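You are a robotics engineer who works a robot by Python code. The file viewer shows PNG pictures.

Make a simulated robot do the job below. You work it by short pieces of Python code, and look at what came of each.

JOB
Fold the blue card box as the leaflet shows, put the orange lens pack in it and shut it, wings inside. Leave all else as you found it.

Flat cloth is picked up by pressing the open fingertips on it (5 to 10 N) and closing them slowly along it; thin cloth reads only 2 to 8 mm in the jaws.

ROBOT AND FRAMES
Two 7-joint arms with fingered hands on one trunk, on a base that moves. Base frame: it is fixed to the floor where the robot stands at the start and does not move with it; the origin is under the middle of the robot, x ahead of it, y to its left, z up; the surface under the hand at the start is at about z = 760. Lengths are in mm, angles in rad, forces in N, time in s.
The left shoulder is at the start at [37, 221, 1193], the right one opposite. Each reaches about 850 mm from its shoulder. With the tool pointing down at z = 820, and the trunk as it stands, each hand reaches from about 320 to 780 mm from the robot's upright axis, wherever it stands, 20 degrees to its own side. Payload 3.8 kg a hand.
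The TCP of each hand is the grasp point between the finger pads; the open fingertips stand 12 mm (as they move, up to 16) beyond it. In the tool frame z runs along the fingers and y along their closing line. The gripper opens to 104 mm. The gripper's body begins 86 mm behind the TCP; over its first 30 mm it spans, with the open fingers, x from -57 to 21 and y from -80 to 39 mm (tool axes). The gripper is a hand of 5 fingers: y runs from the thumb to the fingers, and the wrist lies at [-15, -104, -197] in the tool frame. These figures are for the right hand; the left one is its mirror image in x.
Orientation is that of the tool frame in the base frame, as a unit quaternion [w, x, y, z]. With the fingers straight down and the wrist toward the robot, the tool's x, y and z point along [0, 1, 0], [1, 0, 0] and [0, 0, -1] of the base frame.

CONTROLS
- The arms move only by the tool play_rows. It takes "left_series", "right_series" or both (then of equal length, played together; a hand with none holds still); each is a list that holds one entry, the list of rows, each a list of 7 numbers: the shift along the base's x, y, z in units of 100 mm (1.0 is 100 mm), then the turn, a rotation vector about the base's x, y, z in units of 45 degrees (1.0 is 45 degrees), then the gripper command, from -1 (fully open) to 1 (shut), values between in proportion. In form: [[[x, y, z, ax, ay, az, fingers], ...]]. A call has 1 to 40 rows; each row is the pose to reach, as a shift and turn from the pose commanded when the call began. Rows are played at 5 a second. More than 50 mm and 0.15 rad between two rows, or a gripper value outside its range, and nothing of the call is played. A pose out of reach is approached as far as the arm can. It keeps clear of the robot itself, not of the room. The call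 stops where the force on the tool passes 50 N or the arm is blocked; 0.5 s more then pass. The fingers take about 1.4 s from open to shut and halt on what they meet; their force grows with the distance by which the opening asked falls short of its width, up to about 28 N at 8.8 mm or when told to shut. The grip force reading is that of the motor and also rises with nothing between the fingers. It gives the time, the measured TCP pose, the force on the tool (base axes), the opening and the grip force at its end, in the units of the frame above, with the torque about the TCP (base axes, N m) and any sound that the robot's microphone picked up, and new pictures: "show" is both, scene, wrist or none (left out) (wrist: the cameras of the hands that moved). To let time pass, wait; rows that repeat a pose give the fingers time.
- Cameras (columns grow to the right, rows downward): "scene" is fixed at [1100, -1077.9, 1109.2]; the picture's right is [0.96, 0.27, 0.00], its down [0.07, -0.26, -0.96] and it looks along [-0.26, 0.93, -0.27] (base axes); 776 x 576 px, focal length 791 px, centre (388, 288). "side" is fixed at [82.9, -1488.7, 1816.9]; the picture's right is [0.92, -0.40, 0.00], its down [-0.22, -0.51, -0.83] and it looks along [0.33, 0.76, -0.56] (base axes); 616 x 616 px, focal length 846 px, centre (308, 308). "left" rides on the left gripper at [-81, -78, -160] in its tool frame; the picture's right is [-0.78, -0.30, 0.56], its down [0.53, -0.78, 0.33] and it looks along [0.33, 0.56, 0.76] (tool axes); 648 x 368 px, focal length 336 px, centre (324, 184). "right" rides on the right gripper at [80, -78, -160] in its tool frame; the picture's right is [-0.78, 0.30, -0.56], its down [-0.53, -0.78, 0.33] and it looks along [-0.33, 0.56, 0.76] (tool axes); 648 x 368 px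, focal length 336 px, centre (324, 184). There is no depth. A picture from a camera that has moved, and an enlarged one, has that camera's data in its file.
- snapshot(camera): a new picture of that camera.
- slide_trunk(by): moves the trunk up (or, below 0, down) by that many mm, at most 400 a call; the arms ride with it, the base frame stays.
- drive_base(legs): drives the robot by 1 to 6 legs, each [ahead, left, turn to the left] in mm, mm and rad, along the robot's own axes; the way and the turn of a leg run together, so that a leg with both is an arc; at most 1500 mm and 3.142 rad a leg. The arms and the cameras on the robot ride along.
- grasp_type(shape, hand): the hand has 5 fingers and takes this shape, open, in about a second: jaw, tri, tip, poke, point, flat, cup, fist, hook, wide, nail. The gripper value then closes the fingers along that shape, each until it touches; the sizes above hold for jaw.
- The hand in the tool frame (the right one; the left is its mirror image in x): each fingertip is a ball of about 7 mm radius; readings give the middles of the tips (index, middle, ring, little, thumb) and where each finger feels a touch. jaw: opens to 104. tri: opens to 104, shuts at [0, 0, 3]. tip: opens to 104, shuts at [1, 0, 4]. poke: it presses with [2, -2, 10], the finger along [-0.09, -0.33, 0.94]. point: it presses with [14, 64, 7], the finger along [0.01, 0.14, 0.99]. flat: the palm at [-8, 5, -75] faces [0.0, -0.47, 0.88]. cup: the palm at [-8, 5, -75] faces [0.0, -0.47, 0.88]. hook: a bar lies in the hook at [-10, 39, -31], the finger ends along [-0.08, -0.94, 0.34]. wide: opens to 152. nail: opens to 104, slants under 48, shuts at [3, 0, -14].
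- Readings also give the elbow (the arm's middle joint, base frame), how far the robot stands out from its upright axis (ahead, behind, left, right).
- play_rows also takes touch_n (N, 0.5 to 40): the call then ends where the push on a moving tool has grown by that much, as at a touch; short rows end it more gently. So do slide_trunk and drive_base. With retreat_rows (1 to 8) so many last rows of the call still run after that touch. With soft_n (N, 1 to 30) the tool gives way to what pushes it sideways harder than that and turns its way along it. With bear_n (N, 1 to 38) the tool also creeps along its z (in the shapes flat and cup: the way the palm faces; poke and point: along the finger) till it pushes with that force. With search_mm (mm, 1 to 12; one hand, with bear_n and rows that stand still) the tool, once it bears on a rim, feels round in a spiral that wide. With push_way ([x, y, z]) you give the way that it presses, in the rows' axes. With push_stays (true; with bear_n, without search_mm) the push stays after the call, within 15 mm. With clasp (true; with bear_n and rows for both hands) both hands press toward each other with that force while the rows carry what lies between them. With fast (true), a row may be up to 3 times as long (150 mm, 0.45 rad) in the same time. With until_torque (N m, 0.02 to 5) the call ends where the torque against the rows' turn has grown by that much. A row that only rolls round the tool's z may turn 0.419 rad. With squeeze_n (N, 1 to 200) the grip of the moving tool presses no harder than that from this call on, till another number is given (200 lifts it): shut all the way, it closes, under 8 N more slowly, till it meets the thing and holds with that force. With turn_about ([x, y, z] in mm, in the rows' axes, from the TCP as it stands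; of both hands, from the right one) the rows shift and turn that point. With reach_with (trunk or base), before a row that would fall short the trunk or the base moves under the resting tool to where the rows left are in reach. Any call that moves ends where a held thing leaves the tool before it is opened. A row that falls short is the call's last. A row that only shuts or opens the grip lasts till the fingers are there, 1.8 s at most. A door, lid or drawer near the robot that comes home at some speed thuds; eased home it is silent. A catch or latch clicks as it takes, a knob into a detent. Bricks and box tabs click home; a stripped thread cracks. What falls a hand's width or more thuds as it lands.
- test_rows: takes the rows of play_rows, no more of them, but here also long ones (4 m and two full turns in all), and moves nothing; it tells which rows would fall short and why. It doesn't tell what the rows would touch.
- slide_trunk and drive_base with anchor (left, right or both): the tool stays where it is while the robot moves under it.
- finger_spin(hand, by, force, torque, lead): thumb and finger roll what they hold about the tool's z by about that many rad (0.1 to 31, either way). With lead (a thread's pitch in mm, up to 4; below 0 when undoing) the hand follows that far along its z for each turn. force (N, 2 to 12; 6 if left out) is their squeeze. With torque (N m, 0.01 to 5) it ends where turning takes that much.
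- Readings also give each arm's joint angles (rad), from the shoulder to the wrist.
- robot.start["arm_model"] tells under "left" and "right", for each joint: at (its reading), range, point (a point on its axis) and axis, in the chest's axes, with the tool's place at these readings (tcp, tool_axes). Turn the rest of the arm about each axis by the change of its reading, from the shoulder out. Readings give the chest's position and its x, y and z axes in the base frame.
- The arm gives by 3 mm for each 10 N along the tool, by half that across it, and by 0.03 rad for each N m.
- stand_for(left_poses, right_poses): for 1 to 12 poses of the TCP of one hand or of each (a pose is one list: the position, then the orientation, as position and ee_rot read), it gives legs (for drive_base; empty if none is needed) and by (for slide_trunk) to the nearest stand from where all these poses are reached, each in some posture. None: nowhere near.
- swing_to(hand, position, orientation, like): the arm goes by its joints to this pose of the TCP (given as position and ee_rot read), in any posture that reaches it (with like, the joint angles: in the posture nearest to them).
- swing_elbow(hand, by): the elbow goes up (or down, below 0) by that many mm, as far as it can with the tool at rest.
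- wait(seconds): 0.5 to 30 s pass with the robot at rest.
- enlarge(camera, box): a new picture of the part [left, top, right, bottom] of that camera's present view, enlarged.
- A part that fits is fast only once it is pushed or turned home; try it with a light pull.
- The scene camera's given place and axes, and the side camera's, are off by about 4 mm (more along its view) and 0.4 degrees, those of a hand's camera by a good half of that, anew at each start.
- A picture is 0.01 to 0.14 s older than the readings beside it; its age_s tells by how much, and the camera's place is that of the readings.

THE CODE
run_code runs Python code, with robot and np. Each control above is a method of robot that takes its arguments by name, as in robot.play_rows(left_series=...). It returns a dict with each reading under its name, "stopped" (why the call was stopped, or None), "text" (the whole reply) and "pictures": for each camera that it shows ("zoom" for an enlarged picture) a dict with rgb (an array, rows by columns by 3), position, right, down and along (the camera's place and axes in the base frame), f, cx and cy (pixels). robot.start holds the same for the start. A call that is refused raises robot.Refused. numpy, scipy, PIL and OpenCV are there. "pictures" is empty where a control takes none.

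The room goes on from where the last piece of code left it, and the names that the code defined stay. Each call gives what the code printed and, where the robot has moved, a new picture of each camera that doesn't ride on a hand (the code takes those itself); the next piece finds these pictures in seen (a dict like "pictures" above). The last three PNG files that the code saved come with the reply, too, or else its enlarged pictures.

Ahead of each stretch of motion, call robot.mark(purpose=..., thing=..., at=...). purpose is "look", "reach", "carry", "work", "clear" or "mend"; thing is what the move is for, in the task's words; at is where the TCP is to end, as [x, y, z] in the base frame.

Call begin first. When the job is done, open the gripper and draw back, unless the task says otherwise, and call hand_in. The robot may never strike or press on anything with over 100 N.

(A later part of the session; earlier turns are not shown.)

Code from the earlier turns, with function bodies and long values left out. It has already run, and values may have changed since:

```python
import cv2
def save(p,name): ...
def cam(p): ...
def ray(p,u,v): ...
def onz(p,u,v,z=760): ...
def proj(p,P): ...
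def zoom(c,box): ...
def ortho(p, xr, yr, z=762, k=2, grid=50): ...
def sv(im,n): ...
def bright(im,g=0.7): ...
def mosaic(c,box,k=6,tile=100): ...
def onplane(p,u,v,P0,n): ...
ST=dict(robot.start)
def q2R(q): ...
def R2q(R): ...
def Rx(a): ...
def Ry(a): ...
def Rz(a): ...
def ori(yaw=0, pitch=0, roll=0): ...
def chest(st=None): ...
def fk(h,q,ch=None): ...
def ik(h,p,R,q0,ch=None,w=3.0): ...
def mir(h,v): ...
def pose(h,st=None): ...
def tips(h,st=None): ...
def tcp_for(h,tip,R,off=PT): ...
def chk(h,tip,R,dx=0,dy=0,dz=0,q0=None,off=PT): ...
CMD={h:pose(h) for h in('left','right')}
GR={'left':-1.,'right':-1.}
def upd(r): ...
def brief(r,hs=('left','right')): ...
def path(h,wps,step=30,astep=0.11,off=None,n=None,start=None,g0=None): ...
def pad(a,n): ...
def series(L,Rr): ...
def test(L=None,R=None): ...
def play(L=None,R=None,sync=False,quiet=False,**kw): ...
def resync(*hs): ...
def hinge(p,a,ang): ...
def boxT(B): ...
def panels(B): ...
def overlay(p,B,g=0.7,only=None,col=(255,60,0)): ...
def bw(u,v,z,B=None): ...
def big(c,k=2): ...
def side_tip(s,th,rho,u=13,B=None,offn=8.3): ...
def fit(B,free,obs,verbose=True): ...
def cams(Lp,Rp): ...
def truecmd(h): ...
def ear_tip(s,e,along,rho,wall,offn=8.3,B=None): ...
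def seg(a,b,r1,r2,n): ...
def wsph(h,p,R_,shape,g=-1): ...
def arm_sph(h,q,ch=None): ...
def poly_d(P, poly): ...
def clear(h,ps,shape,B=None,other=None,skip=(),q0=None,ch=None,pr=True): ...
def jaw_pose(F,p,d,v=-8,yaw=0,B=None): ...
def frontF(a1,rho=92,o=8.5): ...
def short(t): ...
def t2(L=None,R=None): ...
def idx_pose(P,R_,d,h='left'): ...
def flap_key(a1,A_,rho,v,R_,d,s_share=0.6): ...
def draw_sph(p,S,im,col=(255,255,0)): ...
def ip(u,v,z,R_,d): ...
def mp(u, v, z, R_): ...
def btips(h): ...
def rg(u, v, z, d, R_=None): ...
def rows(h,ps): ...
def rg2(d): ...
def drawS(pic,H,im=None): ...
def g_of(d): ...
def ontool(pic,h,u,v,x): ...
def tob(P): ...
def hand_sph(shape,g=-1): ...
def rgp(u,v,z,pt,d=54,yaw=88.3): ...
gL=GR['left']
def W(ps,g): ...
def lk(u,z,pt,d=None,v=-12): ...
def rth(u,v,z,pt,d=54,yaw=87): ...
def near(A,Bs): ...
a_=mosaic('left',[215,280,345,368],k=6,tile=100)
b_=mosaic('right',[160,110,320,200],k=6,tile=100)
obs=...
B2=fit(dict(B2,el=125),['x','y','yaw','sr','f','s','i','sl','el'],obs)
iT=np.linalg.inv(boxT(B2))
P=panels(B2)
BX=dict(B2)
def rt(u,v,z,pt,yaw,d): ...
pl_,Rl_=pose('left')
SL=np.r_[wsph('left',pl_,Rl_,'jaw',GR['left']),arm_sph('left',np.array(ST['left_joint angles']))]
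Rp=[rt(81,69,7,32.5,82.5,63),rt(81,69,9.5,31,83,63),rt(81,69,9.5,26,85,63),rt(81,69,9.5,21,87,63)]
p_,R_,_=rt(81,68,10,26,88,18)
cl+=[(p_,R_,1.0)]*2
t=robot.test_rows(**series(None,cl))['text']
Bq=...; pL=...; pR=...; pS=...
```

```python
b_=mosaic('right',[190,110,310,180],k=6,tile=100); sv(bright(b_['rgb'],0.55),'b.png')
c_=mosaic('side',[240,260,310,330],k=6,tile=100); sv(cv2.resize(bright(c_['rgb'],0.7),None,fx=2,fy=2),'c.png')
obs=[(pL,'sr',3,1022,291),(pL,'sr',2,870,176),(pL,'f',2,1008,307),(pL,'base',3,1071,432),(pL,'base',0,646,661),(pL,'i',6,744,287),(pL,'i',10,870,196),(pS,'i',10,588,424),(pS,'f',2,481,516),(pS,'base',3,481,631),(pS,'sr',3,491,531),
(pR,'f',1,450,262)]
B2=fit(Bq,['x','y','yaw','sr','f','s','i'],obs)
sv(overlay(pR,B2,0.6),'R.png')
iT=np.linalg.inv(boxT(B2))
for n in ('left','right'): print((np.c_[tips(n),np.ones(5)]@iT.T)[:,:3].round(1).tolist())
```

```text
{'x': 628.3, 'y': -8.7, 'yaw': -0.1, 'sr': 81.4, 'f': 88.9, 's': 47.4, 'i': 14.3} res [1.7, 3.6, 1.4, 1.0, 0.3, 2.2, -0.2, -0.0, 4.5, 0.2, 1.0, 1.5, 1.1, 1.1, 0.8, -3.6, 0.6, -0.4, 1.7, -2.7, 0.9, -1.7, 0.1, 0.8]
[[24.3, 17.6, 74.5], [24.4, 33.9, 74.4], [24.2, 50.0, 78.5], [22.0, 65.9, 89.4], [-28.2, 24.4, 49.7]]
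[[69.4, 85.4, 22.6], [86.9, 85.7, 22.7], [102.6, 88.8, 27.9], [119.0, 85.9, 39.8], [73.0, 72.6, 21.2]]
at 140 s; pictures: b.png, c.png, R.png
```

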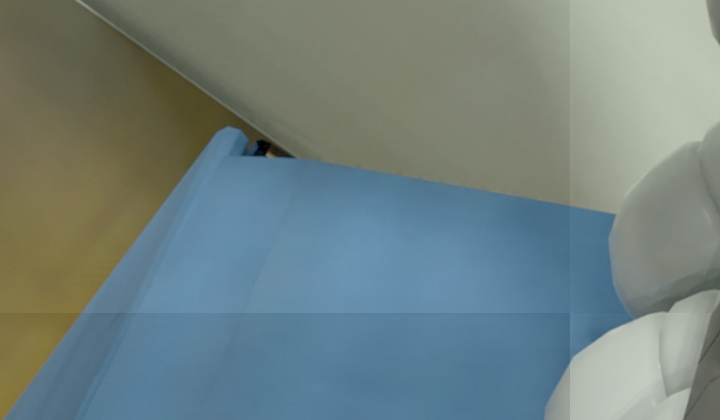

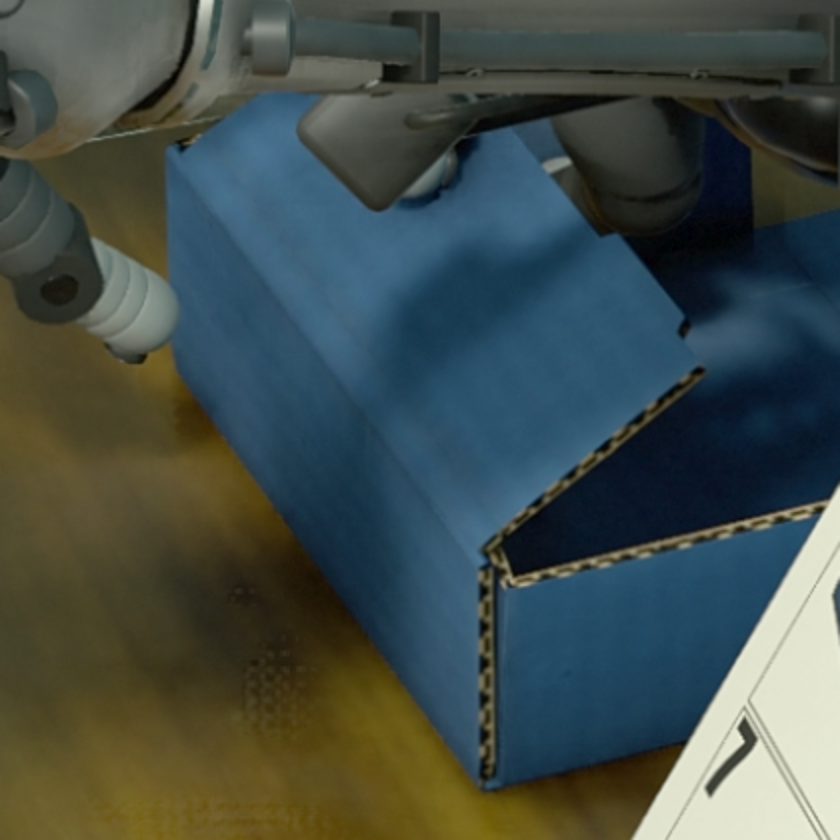

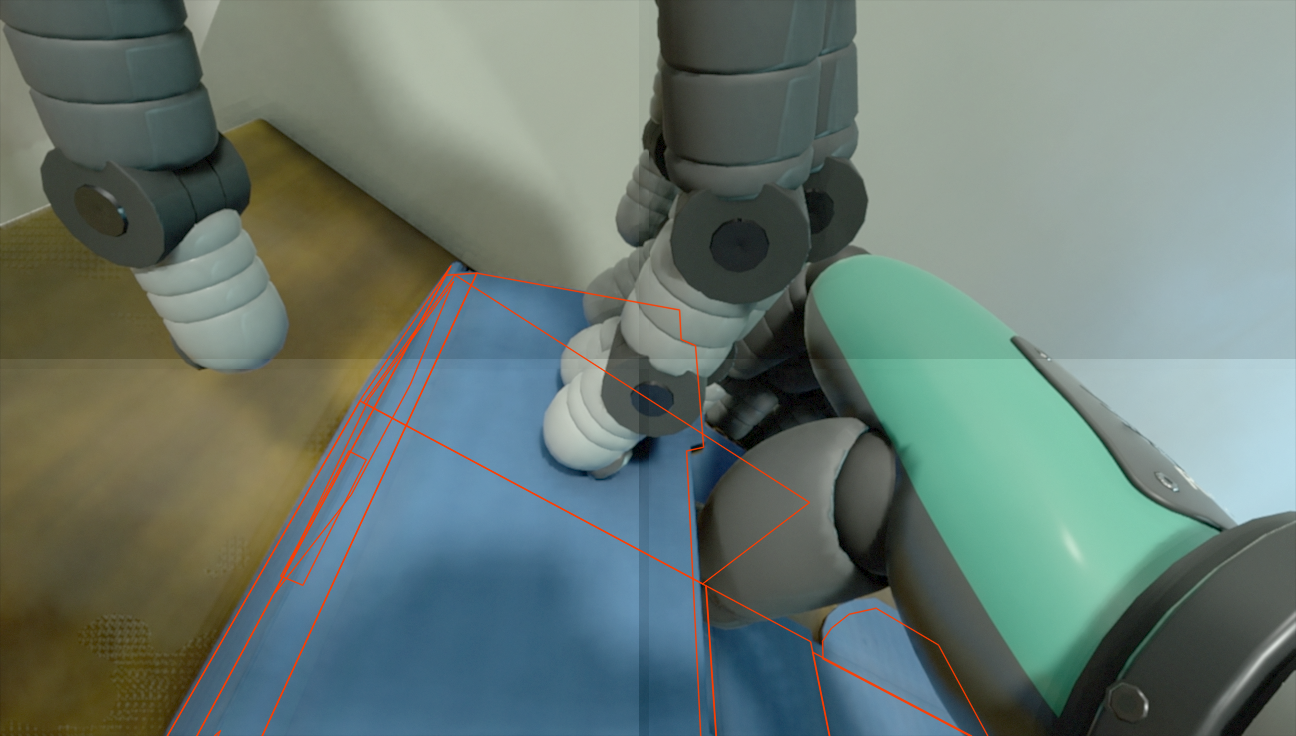

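```python
BX=dict(B2,x=627.8,y=-8.0,yaw=-0.3,sl=88,el=90)
pr,Rr=pose('right'); SR=np.r_[wsph('right',pr,Rr,'jaw',0.9),arm_sph('right',np.array(ST['right_joint angles']))]
print(btips('left').round(1), CMD['left'][0]-pose('left')[0])
def lk(u,z,pt,d=None,v=0,yaw=None):
    R_=ori(BX['yaw'] if yaw is None else yaw,pt,0); dd=58 if d is None else d
    ps=ip(u,v,z,R_,dd); return (ps[0],ps[1],gL if d is None else ps[2])
Lp=[lk(28,70,26,None,12,-2.5),lk(31,65,25,None,6,-2),lk(33.5,59,23.5,53,2,-1.5),lk(35,53,21.5,49,0,-1),lk(35.5,46,18.5,49,0),lk(35,40,16,45.5,0),lk(32.5,33,13,42,0)]
rest=[lk(25.4,24,10,35.5),lk(14.6,19,7,24.5)]
for p in Lp+rest:
    S=clear('left',[p],'jaw',dict(BX,f=90),other=SR,skip=('i','s'))[0]; print('    ',near(S,SR))
for A in (70,80,90,100,110):
    P=panels(dict(BX,s=A*0.7,i=A*0.3))['i']; print(A,(poly_d(SR[:,:3],P[[0,1,3,4,7,8,10,11]])-SR[:,3]-1.3).min().round(1),end='; ')
t2(Lp+rest,None)
```

```text
[[ 24.8  17.   74.5]
 [ 24.8  33.3  74.4]
 [ 24.7  49.4  78.5]
 [ 22.4  65.3  89.4]
 [-27.7  23.6  49.7]] [-2.8 -1.2 -0.9]
left {'b_sl': (33, 0), 'b_el': (18, 0), 'b_f': (16, 0), 'other': (13, 0)} q [0.29, 0.29, -0.84, 1.86, -0.53, -1.06, 1.01] elb [236.6 283.  917.6]
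     (13, 25, 56)
left {'b_sl': (32, 0), 'b_el': (16, 0), 'b_er': (34, 0), 'b_f': (13, 0), 'other': (10, 0)} q [0.3, 0.26, -0.85, 1.83, -0.53, -1.07, 1.0] elb [240.8 274.7 917. ]
     (10, 24, 56)
left {'desk': (34, 0), 'b_base': (34, 0), 'b_sl': (30, 0), 'b_el': (11, 0), 'b_er': (27, 0), 'b_f': (7, 0), 'other': (6, 0)} q [0.32, 0.23, -0.85, 1.79, -0.51, -1.09, 0.99] elb [246.7 267.  917.3]
     (6, 24, 56)
left {'desk': (31, 0), 'b_base': (29, 0), 'b_sl': (27, 0), 'b_el': (9, 0), 'b_er': (22, 0), 'b_f': (2, 0), 'other': (1, 0)} q [0.34, 0.21, -0.84, 1.77, -0.47, -1.11, 0.97] elb [252.1 260.8 918.1]
     (1, 22, 56)
left {'desk': (27, 0), 'b_base': (25, 0), 'b_sl': (24, 0), 'b_el': (9, 0), 'b_er': (21, 0), 'b_f': (3, 0), 'other': (0, 0)} q [0.36, 0.19, -0.83, 1.74, -0.42, -1.14, 0.95] elb [256.9 255.4 918.9]
     (0, 22, 56)
left {'desk': (24, 0), 'b_base': (22, 0), 'b_sl': (22, 0), 'b_el': (7, 0), 'b_er': (20, 0), 'b_f': (1, 0), 'other': (-2, 0)} q [0.37, 0.18, -0.82, 1.72, -0.37, -1.16, 0.92] elb [261.8 252.4 920.3]
     (-2, 31, 57)
left {'desk': (20, 0), 'b_base': (18, 0), 'b_sl': (20, 0), 'b_el': (7, 0), 'b_er': (19, 0), 'b_f': (0, 0), 'other': (-3, 0)} q [0.39, 0.17, -0.81, 1.7, -0.32, -1.19, 0.89] elb [266.4 249.2 921.7]
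     (-3, 31, 57)
left {'desk': (14, 0), 'b_base': (13, 0), 'b_sl': (20, 0), 'b_el': (8, 0), 'b_er': (19, 0), 'b_f': (1, 0), 'other': (2, 0)} q [0.39, 0.16, -0.8, 1.68, -0.27, -1.22, 0.86] elb [268.7 246.5 922.3]
     (2, 31, 57)
left {'desk': (12, 0), 'b_base': (10, 0), 'b_sl': (19, 0), 'b_el': (2, 0), 'b_er': (14, 0), 'b_f': (1, 0), 'other': (9, 0)} q [0.4, 0.15, -0.79, 1.68, -0.23, -1.25, 0.84] elb [270.8 244.  922.9]
     (9, 31, 57)
70 5.5; 80 5.9; 90 5.1; 100 8.3; 110 11.1; every row is in reach
at 140 s; pictures: scene, side
```

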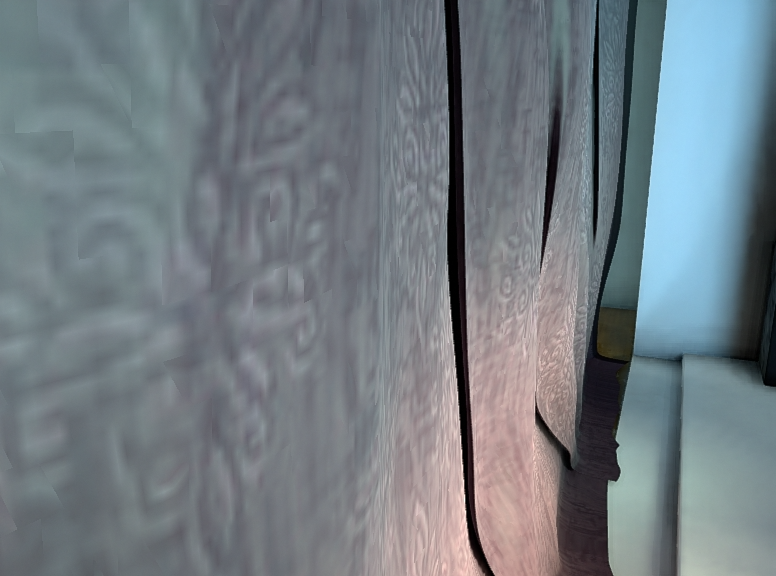

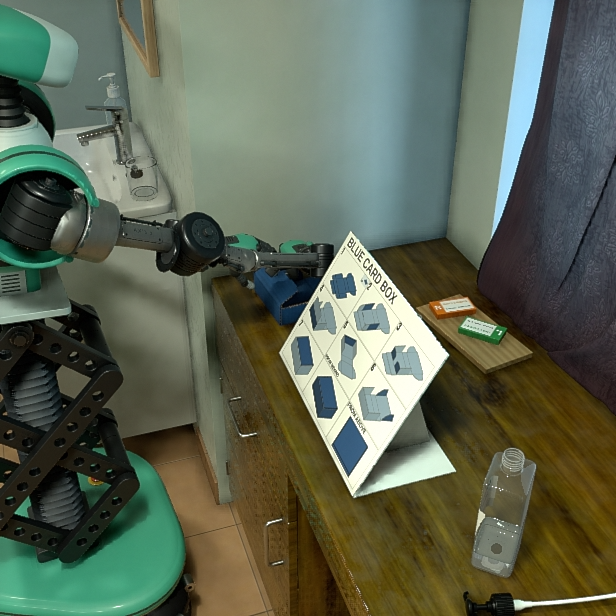

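```python
print(truecmd('left'))
Lp=[lk(27.5,70.5,27,None,12,-2.5),lk(30.5,65,27.5,None,6,-2),lk(32.5,59,28,54,2,-1.5),lk(33.5,53,28,50,0,-1),lk(34,46,26.5,50,0),lk(33,40,24,46.5,0),lk(31.5,35,22,46.5,0)]
for p in Lp:
    S=clear('left',[p],'jaw',dict(BX,f=90),other=SR,skip=('i','s'))[0]
t=robot.test_rows(**series(Lp,None))['text']; print(t[:60])
robot.mark(purpose='work',thing='blue card box (inner wall over the ears)',at=[float(x) for x in Lp[-1][0]])
r=play(L=Lp); print(btips('left').round(1))
pL=big('left'); pR=big('right'); pS=mosaic('side',[200,220,330,330],k=6,tile=100)
Bq=dict(BX,f=90,s=85,i=48,sr=87)
sv(overlay(pL,Bq),'L.png'); sv(bright(pR['rgb'],0.6),'R.png'); sv(bright(pS['rgb'],0.7),'S.png')
```

```text
[ 0.1 -0.   0.2]
left {'b_sl': (33, 0), 'b_el': (18, 0), 'b_f': (16, 0), 'other': (14, 0)} q [0.28, 0.29, -0.85, 1.86, -0.56, -1.05, 1.02] elb [234.4 283.9 917.2]
left {'desk': (34, 0), 'b_sl': (31, 0), 'b_el': (15, 0), 'b_er': (34, 0), 'b_f': (13, 0), 'other': (11, 0)} q [0.28, 0.27, -0.86, 1.82, -0.59, -1.04, 1.05] elb [235.8 276.6 916. ]
left {'desk': (30, 0), 'b_base': (30, 0), 'b_sl': (29, 0), 'b_el': (11, 0), 'b_er': (26, 0), 'b_f': (7, 0), 'other': (9, 0)} q [0.29, 0.25, -0.86, 1.79, -0.63, -1.03, 1.08] elb [237.5 270.6 915.3]
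left {'desk': (26, 0), 'b_base': (24, 0), 'b_sl': (27, 0), 'b_el': (9, 0), 'b_er': (21, 0), 'b_f': (3, 0), 'other': (7, 0)} q [0.3, 0.23, -0.87, 1.76, -0.64, -1.02, 1.09] elb [239.  266.3 915. ]
left {'desk': (20, 0), 'b_base': (19, 0), 'b_sl': (23, 0), 'b_el': (9, 0), 'b_er': (20, 0), 'b_f': (3, 0), 'other': (7, 0)} q [0.3, 0.22, -0.86, 1.74, -0.62, -1.04, 1.09] elb [240.7 262.4 914.8]
left {'desk': (17, 0), 'b_base': (16, 0), 'b_sl': (21, 0), 'b_el': (8, 0), 'b_er': (19, 0), 'b_f': (1, 0), 'other': (6, 0)} q [0.31, 0.21, -0.85, 1.73, -0.57, -1.06, 1.05] elb [244.5 260.2 915.6]
left {'desk': (14, 0), 'b_base': (14, 0), 'b_sl': (20, 0), 'b_el': (9, 0), 'b_er': (20, 0), 'b_f': (4, 0), 'other': (6, 0)} q [0.32, 0.2, -0.85, 1.72, -0.53, -1.07, 1.03] elb [246.4 258.8 916. ]
every row is in reach
left fingertips at the last pose, as n
t 141.9 stopped: None
  left tcp [637.2, -3.0, 794.0] F [-0.4, 0.2, 6.3] T [0.0, -0.15, -0.05] w 33.9 gf 5.2 elb [245.7, 256.7, 917.9] idx [660.5  -8.6 799.7] th [619.   -3.4 784.2]
  right tcp [703.2, 65.6, 782.7] F [3.9, -1.1, 5.9] T [-0.01, 0.04, 0.11] w 11.2 gf 20.1 elb [425.5, -176.0, 1054.5] idx [697.1  75.5 783.2] th [701.8  62.7 782.1]
  | left_touch: [[-5.8, 20.7, 7.1], [8.3, 21.1, 8.3], [27.0, 16.1, 3.4], -, [-1.6, -13.6, 5.3]]
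  | right_touch: [[6.3, 5.2, 1.2], [-12.6, 5.7, 1.2], [-27.3, 9.4, -1.6], [-40.0, 14.7, -14.1], [1.2, 1.3, 0.6]]
  | left joints allow a turn about the tool's z of: [3.84, -0.873]
[[32.7 -0.5 37.7]
 [32.3 16.6 38.4]
 [28.9 32.5 40.4]
 [26.7 48.1 51.9]
 [-8.8  4.5 22.2]]
at 142 s; pictures: scene, side, L.png, R.png, S.png
```

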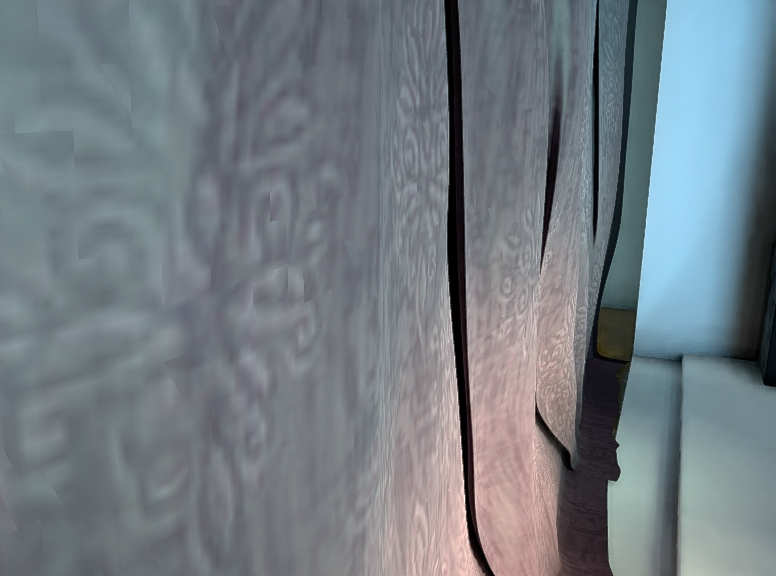

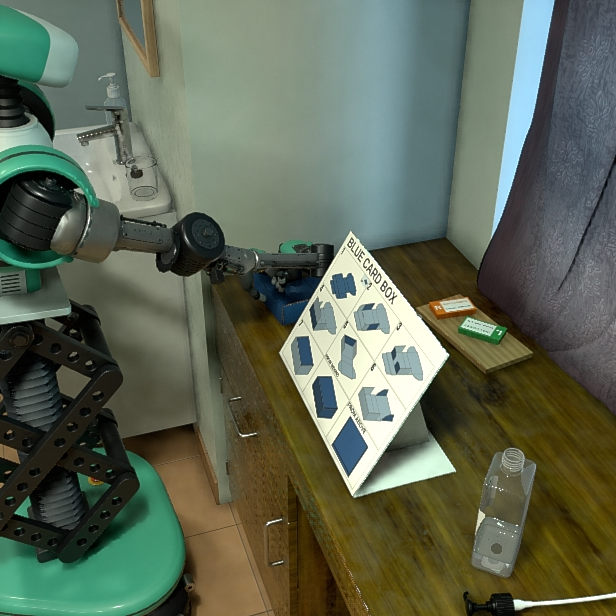

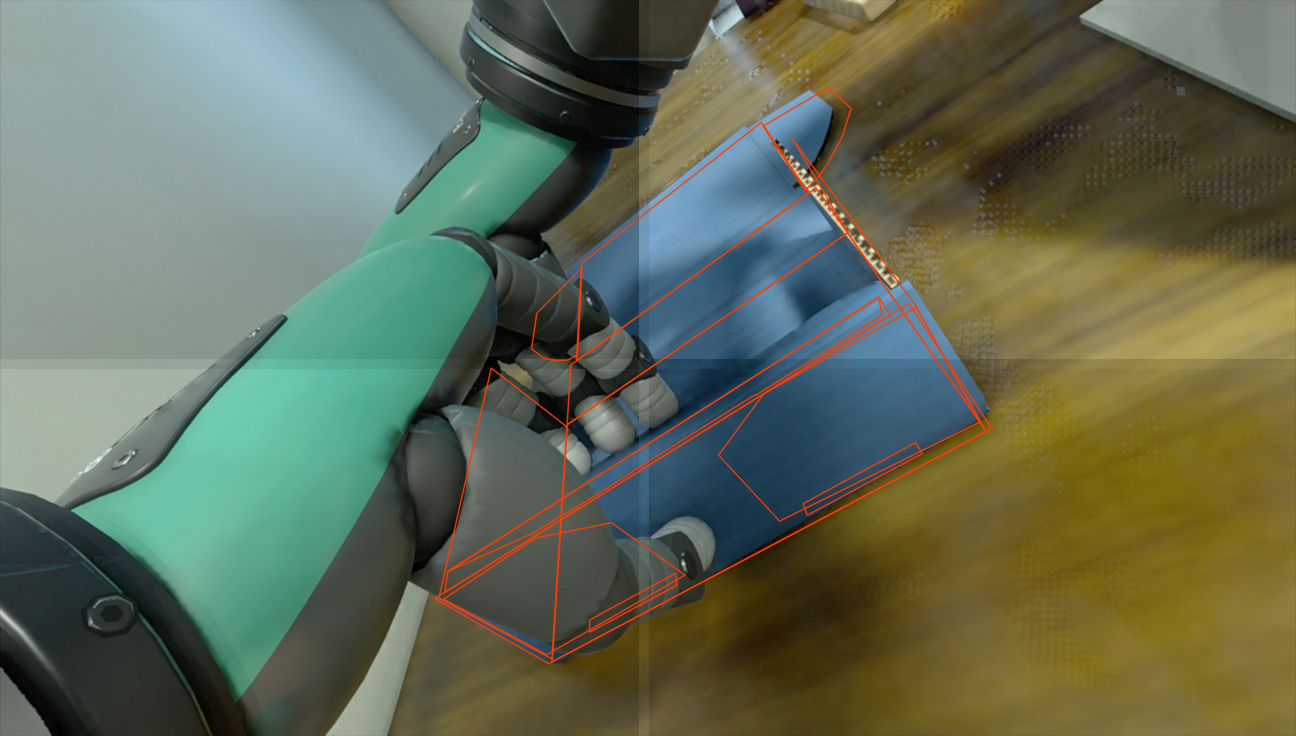

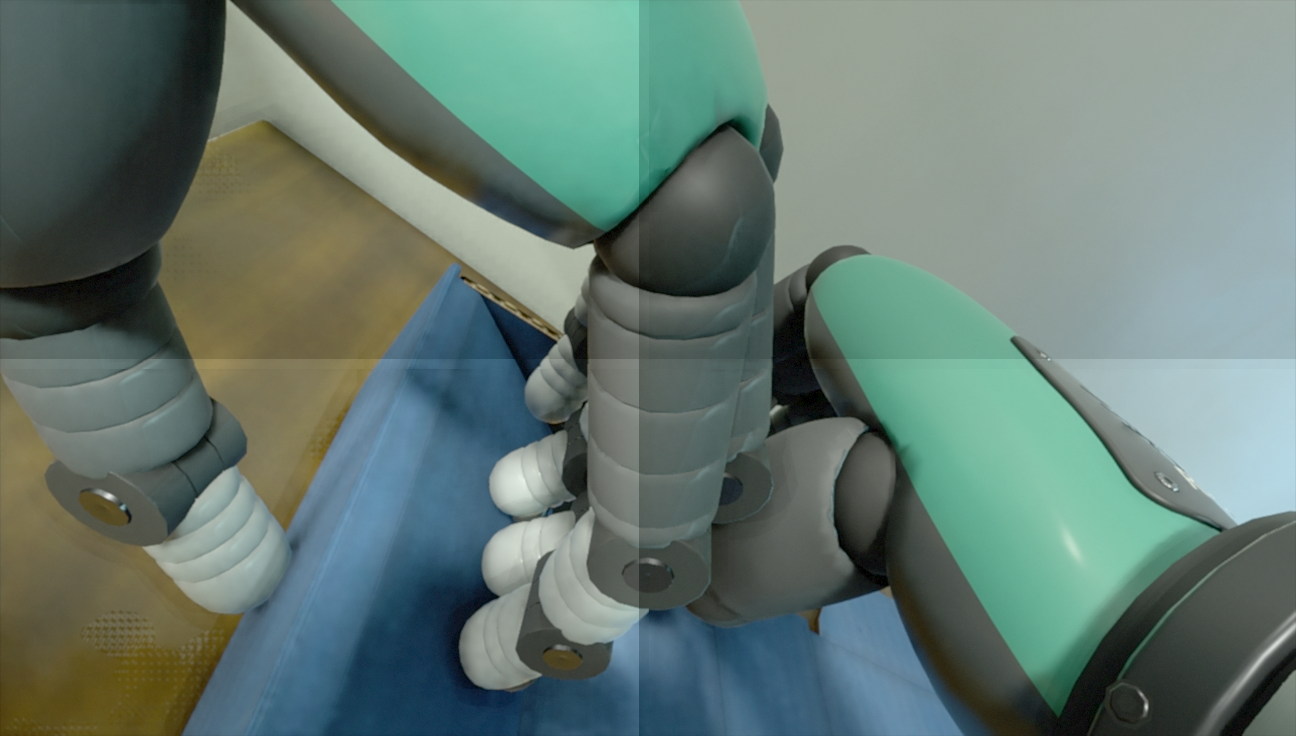

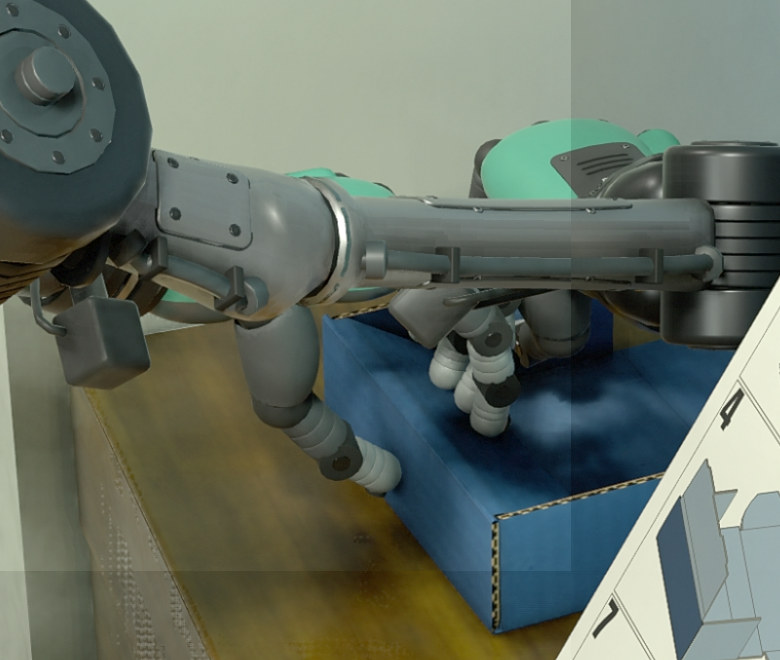

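```python
obs=[(pL,'sr',3,895,285),(pL,'sr',2,777,141),(pL,'f',2,903,285),(pL,'base',3,986,415),(pS,'f',2,494,519),(pS,'base',3,496,630),(pR,'f',1,456,267)]
B2=fit(Bq,['x','y','yaw','sr','f'],obs)
BX=dict(Bq,x=630.3,y=-8.0,yaw=1.2,sr=89)
Lp=[lk(29,31,18,40.5),lk(24,27.5,13,34.5),lk(19,26,8,28.5)]
p_,R_,_=lk(15,24.5,3,24.5); Lp+=[(p_,R_,g_of(22)),(p_,R_,1.0),(p_,R_,1.0),(p_+[0,0,-3],R_,1.0),(p_+[0,0,-6],R_,1.0)]
clear('left',Lp,'jaw',dict(BX,f=90),other=SR,skip=('i','s'))
robot.mark(purpose='work',thing='blue card box (inner wall home, tabs into slots)',at=[float(x) for x in Lp[-1][0]])
r=play(L=Lp,squeeze_n=200); print(btips('left').round(1))
pL=big('left'); pR=big('right'); pS=mosaic('side',[200,220,330,330],k=6,tile=100)
Bq=dict(BX,f=90,s=100,i=80)
sv(overlay(pL,Bq),'L.png'); sv(bright(pR['rgb'],0.55),'R.png'); sv(bright(pS['rgb'],0.7),'S.png')
```

```text
{'x': 630.7, 'y': -10.2, 'yaw': 1.4, 'sr': 91.1, 'f': 89.1} res [1.3, 2.1, 0.6, 0.5, 1.6, 0.6, -0.3, -0.3, 0.7, -1.7, 0.9, -2.5, -0.6, 0.8]
left {'desk': (13, 7), 'b_base': (10, 7), 'b_sl': (19, 6), 'b_el': (-1, 7), 'b_er': (11, 7), 'b_f': (-4, 7), 'other': (1, 0)} q [0.42, 0.1, -0.74, 1.64, -0.19, -1.31, 0.79] elb [277.7 230.3 925. ]
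  ! left off by [-1.3 -0.1  3. ]
t 144.0 stopped: None
  left tcp [631.4, -2.0, 786.9] F [-3.9, 0.5, 8.8] T [0.01, -0.03, -0.01] w 22.0 gf 12.2 elb [298.1, 252.6, 934.7] idx [647.7  -8.5 784.9] th [616.1  -2.7 784. ]
  right tcp [701.8, 67.1, 783.1] F [0.1, -1.2, 5.4] T [0.0, 0.03, 0.12] w 8.8 gf 19.7 elb [422.7, -180.4, 1055.7] idx [695.7  77.  783.6] th [700.4  64.2 782.5]
  | left_touch: [[-5.6, 11.1, 5.3], [10.7, 11.0, 4.5], -, -, [0.3, -9.8, 1.9]]
  | right_touch: [[6.3, 4.6, 1.0], [-12.8, 6.1, 1.8], [-27.5, 8.0, -1.8], [-39.5, 14.1, -14.4], [0.9, 1.7, 0.7]]
  | left joints allow a turn about the tool's z of: [2.618, -1.047]
[[ 17.4  -0.8  22.9]
 [ 17.6  17.3  22.5]
 [ 21.1  32.4  26.2]
 [ 15.4  49.   38. ]
 [-14.1   5.6  22. ]]
at 144 s; pictures: scene, side, L.png, R.png, S.png
```

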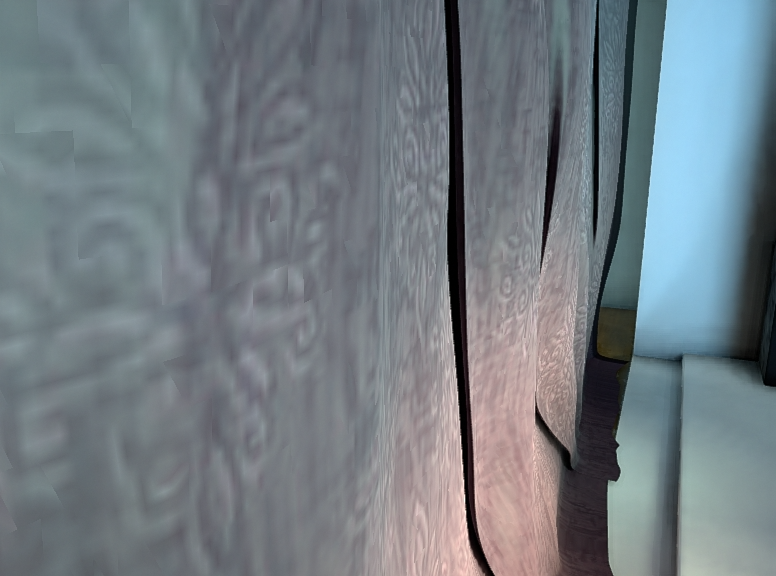

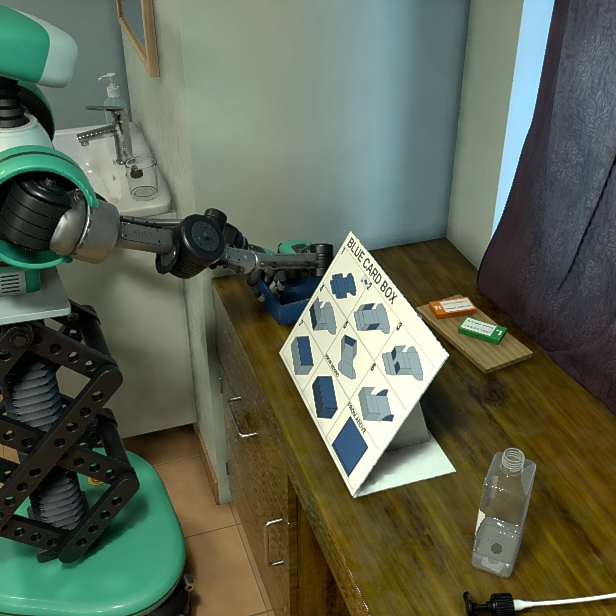

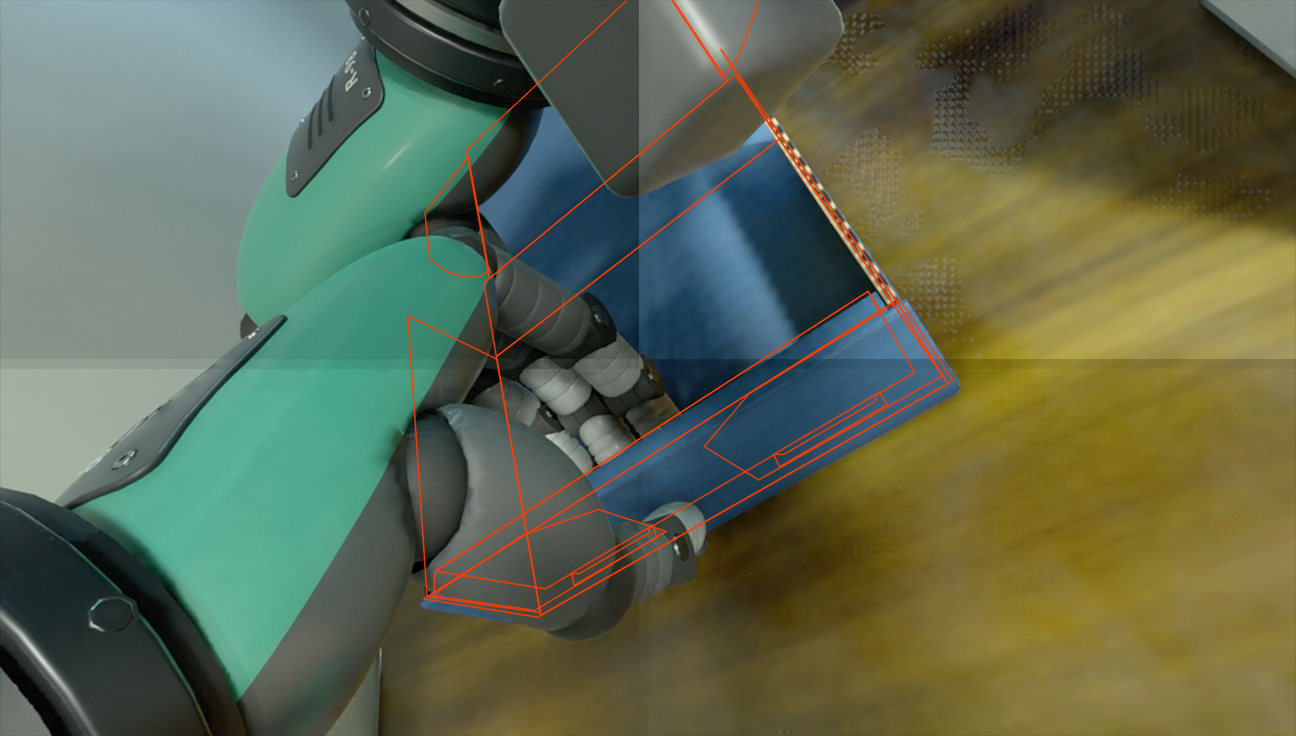

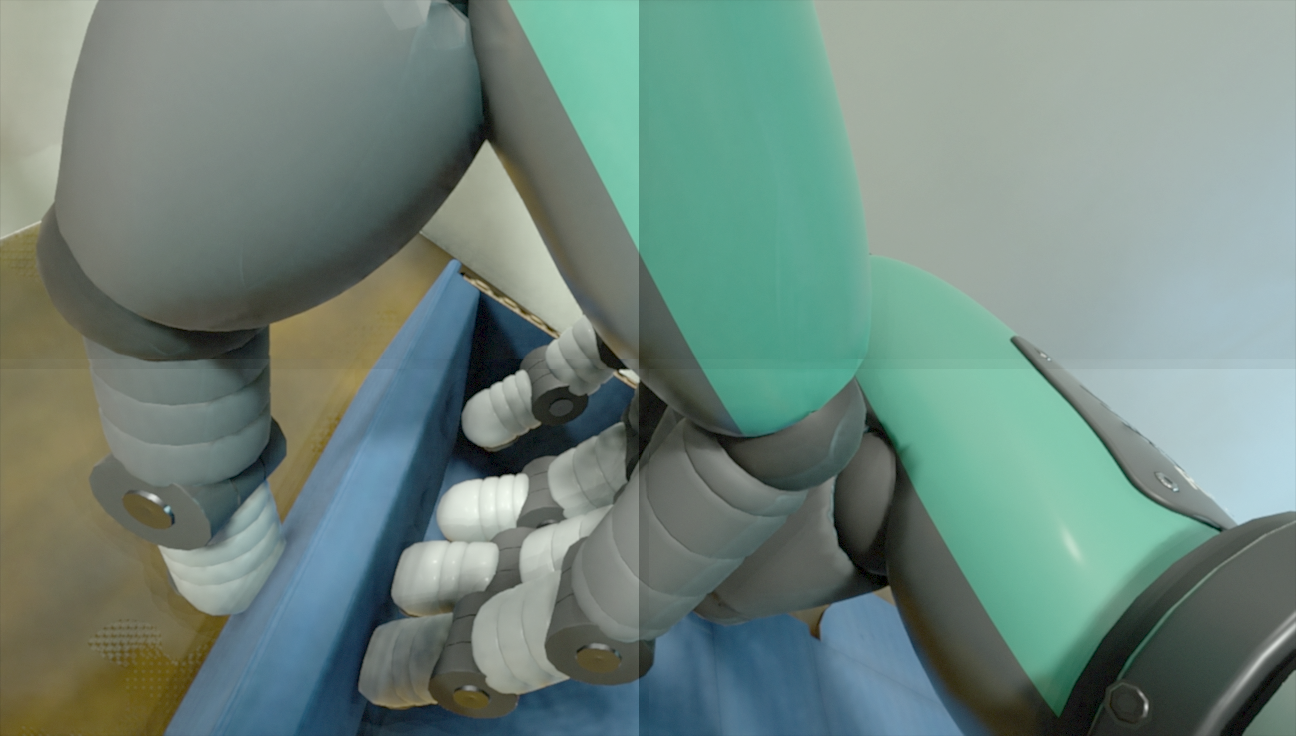

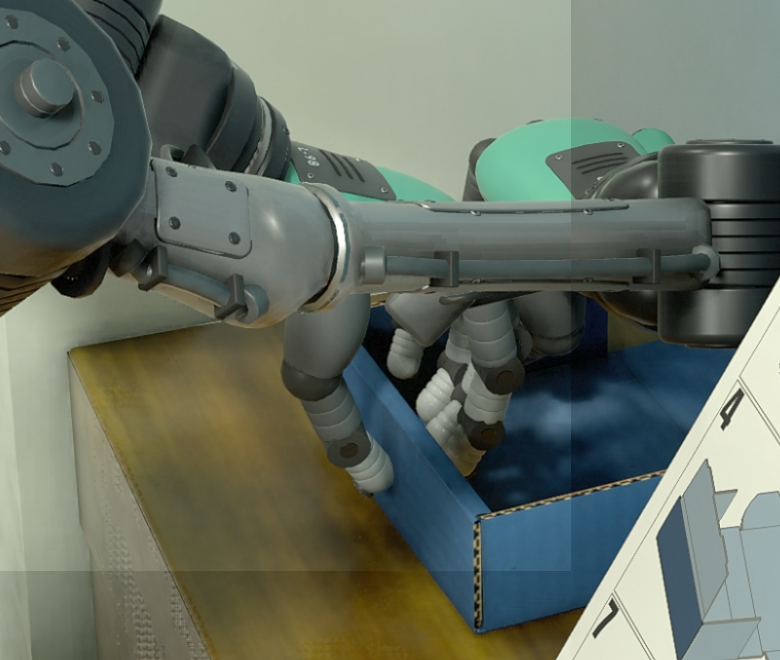

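```python
b_=mosaic('right',[150,120,300,368],k=4,tile=140); sv(bright(b_['rgb'],0.45),'b.png')
a_=mosaic('left',[400,120,500,210],k=6,tile=100); sv(bright(a_['rgb'],0.5),'a.png')
c_=mosaic('side',[255,285,315,345],k=6,tile=100); sv(cv2.resize(bright(c_['rgb'],0.55),None,fx=2,fy=2),'c.png')
print(ST['left_fingertips'])
```

```text
[[-6.8, 16.0, 2.9], [11.3, 16.2, 3.3], [26.4, 19.9, -0.2], [43.0, 14.9, -12.3], [-0.4, -15.5, 2.0]]
at 144 s; pictures: b.png, a.png, c.png
```

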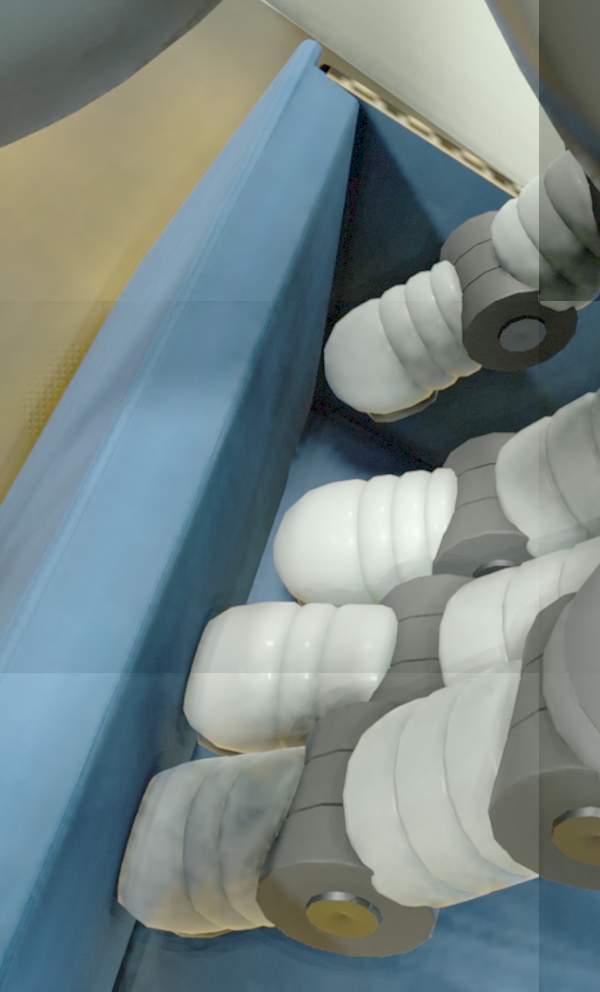

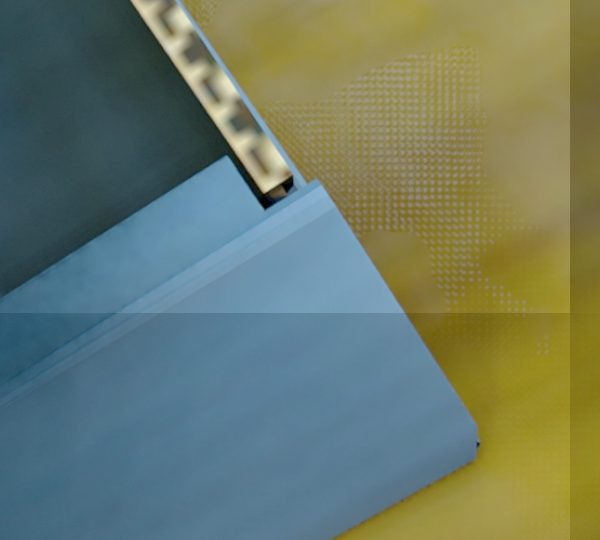

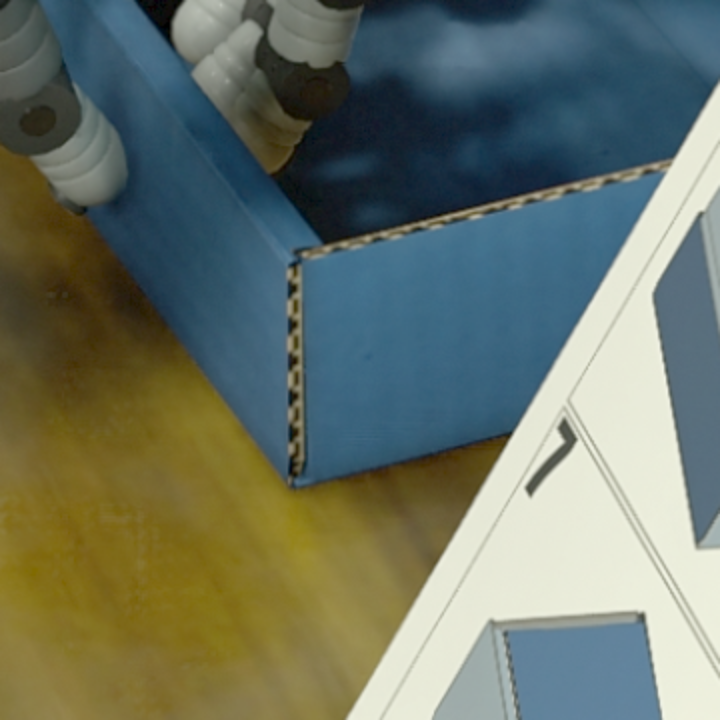

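```python
p0,R0_=CMD['left']
Ra=ori(BX['yaw'],8,0); Rb=ori(BX['yaw'],13,0)
Lp=[(p0+[-0.5,0,3],Ra,1.0),(p0+[-1.5,0,6],Rb,1.0),(p0+[-2,0,7],Rb,1.0),(p0+[-2,0,7],Rb,1.0),(p0+[-2,0,7],Rb,1.0)]
robot.mark(purpose='work',thing='blue card box (inner wall home, tabs into slots)',at=[float(x) for x in Lp[-1][0]])
r=play(L=Lp); print(btips('left').round(1))
b_=mosaic('right',[150,120,300,368],k=4,tile=140); sv(bright(b_['rgb'],0.45),'b.png')
c_=mosaic('side',[255,285,315,345],k=6,tile=100); sv(cv2.resize(bright(c_['rgb'],0.55),None,fx=2,fy=2),'c.png')
```

```text
t 145.6 stopped: None
  left tcp [629.8, -2.1, 788.9] F [-2.9, -1.1, -0.5] T [-0.01, 0.02, -0.04] w 16.6 gf 25.1 elb [281.6, 264.4, 926.7] idx [645.   -8.  787.8] th [618.3  -3.4 784.2]
  right tcp [703.1, 66.8, 782.7] F [1.5, 1.6, 5.7] T [-0.03, 0.07, 0.14] w 8.3 gf 20.4 elb [422.7, -180.4, 1055.7] idx [697.   76.7 783.2] th [701.7  63.9 782.1]
  | left_mean force: [-2.49, -0.79, 0.07]
  | left_touch: [[-6.7, 10.5, 4.0], [11.3, 10.7, 5.4], [27.0, 10.4, 0.3], -, [-1.9, -7.6, 3.1]]
  | right_mean force: [0.53, -0.2, 5.76]
  | right_touch: [[6.7, 4.8, 0.8], [-11.5, 6.7, 2.4], [-28.3, 9.2, -2.3], [-39.9, 14.3, -12.7], [1.6, 2.4, 1.0]]
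  | left joints allow a turn about the tool's z of: [3.84, -0.873]
[[ 14.7  -0.3  25.8]
 [ 17.3  17.4  25.9]
 [ 14.5  32.7  31.8]
 [ 10.7  48.   41.3]
 [-11.9   4.9  22.2]]
at 146 s; pictures: scene, side, b.png, c.png
```

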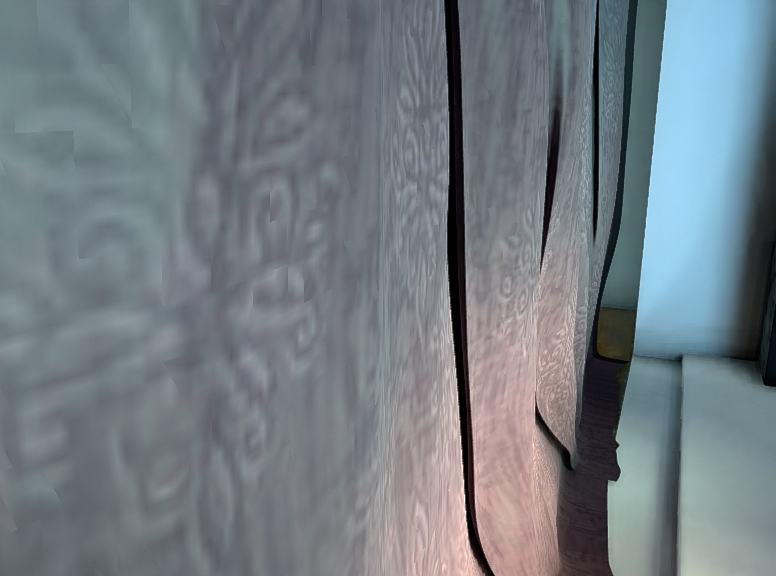

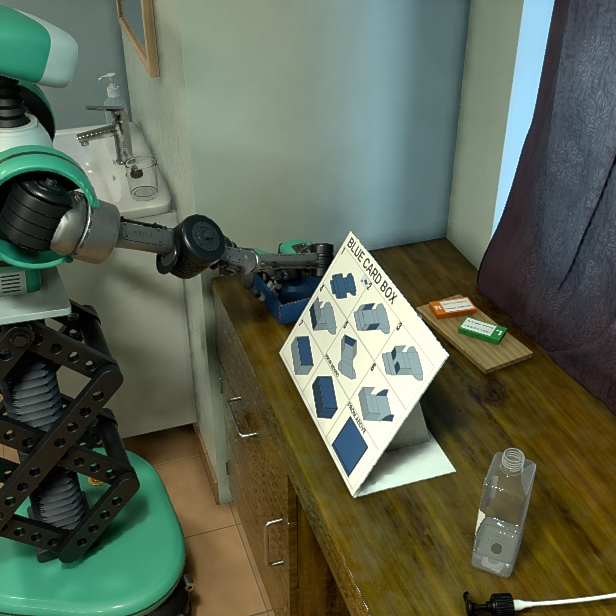

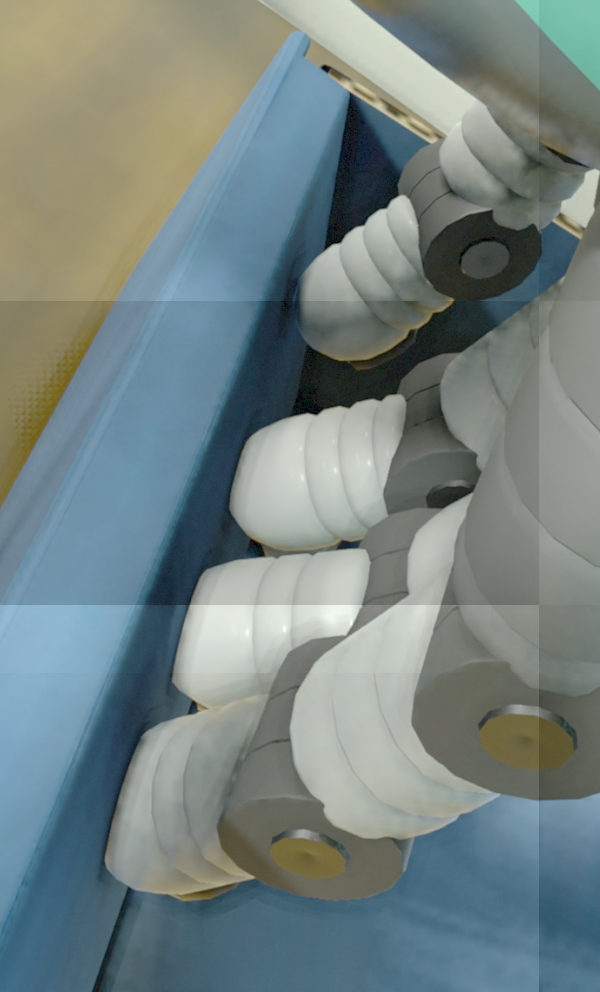

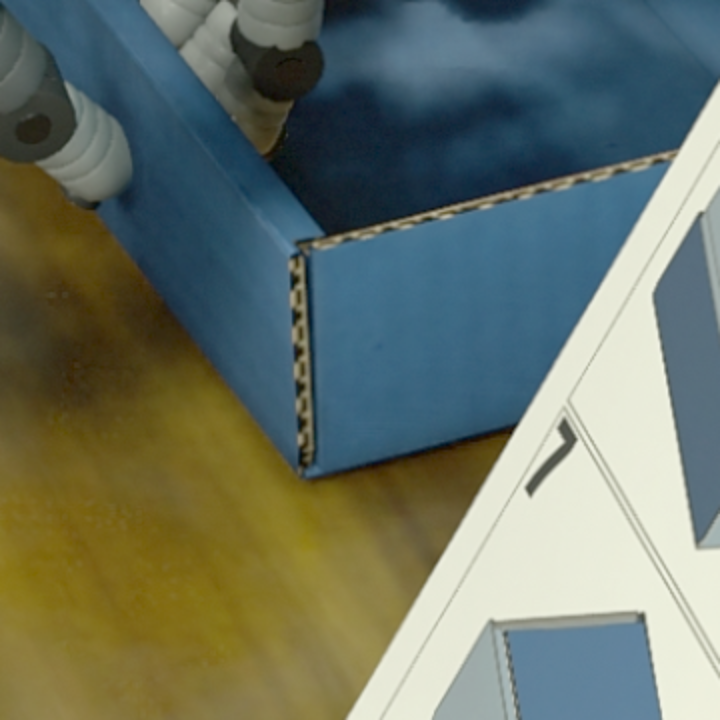

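```python
pL=big('left')
a_=mosaic('left',[400,120,520,230],k=6,tile=100); sv(bright(a_['rgb'],0.5),'a.png')
b2=mosaic('right',[195,120,265,240],k=6,tile=100); sv(bright(b2['rgb'],0.4),'c.png')
iT=np.linalg.inv(boxT(dict(BX,x=627)))
def tob(P,B=None): return ((iT if B is None else np.linalg.inv(boxT(B)))@np.r_[P,1])[:3].round(1)
def onplane(pic,u,v,axis,val,B):
    T=np.linalg.inv(boxT(B)); o,d=ray(pic,u,v); o=(T@np.r_[o,1])[:3]; d=T[:3,:3]@d
    return (o+d*(val-o[axis])/d[axis]).round(1)
B=dict(BX,x=627)
print('f top',onplane(b_,300,35,2,49.5,B),onplane(b_,3,590,2,49.5,B))
print('crease2',onplane(b_,350,95,1,73,B),onplane(b_,350,95,2,48,B),onplane(b_,5,915,2,48,B))
print('bottom',onplane(b_,293,413,1,70.5,B),onplane(b_,130,888,2,3,B),onplane(b_,95,990,2,3,B))
```

```text
f top [ 0.1 79.3 49.5] [-0.9 -1.2 49.5]
crease2 [ 7.7 73.  50.2] [ 8.1 76.5 48. ] [  7.6 -19.5  48. ]
bottom [25.9 70.5  5.4] [26.7  7.6  3. ] [26.7 -1.8  3. ]
at 146 s; pictures: a.png, c.png
```

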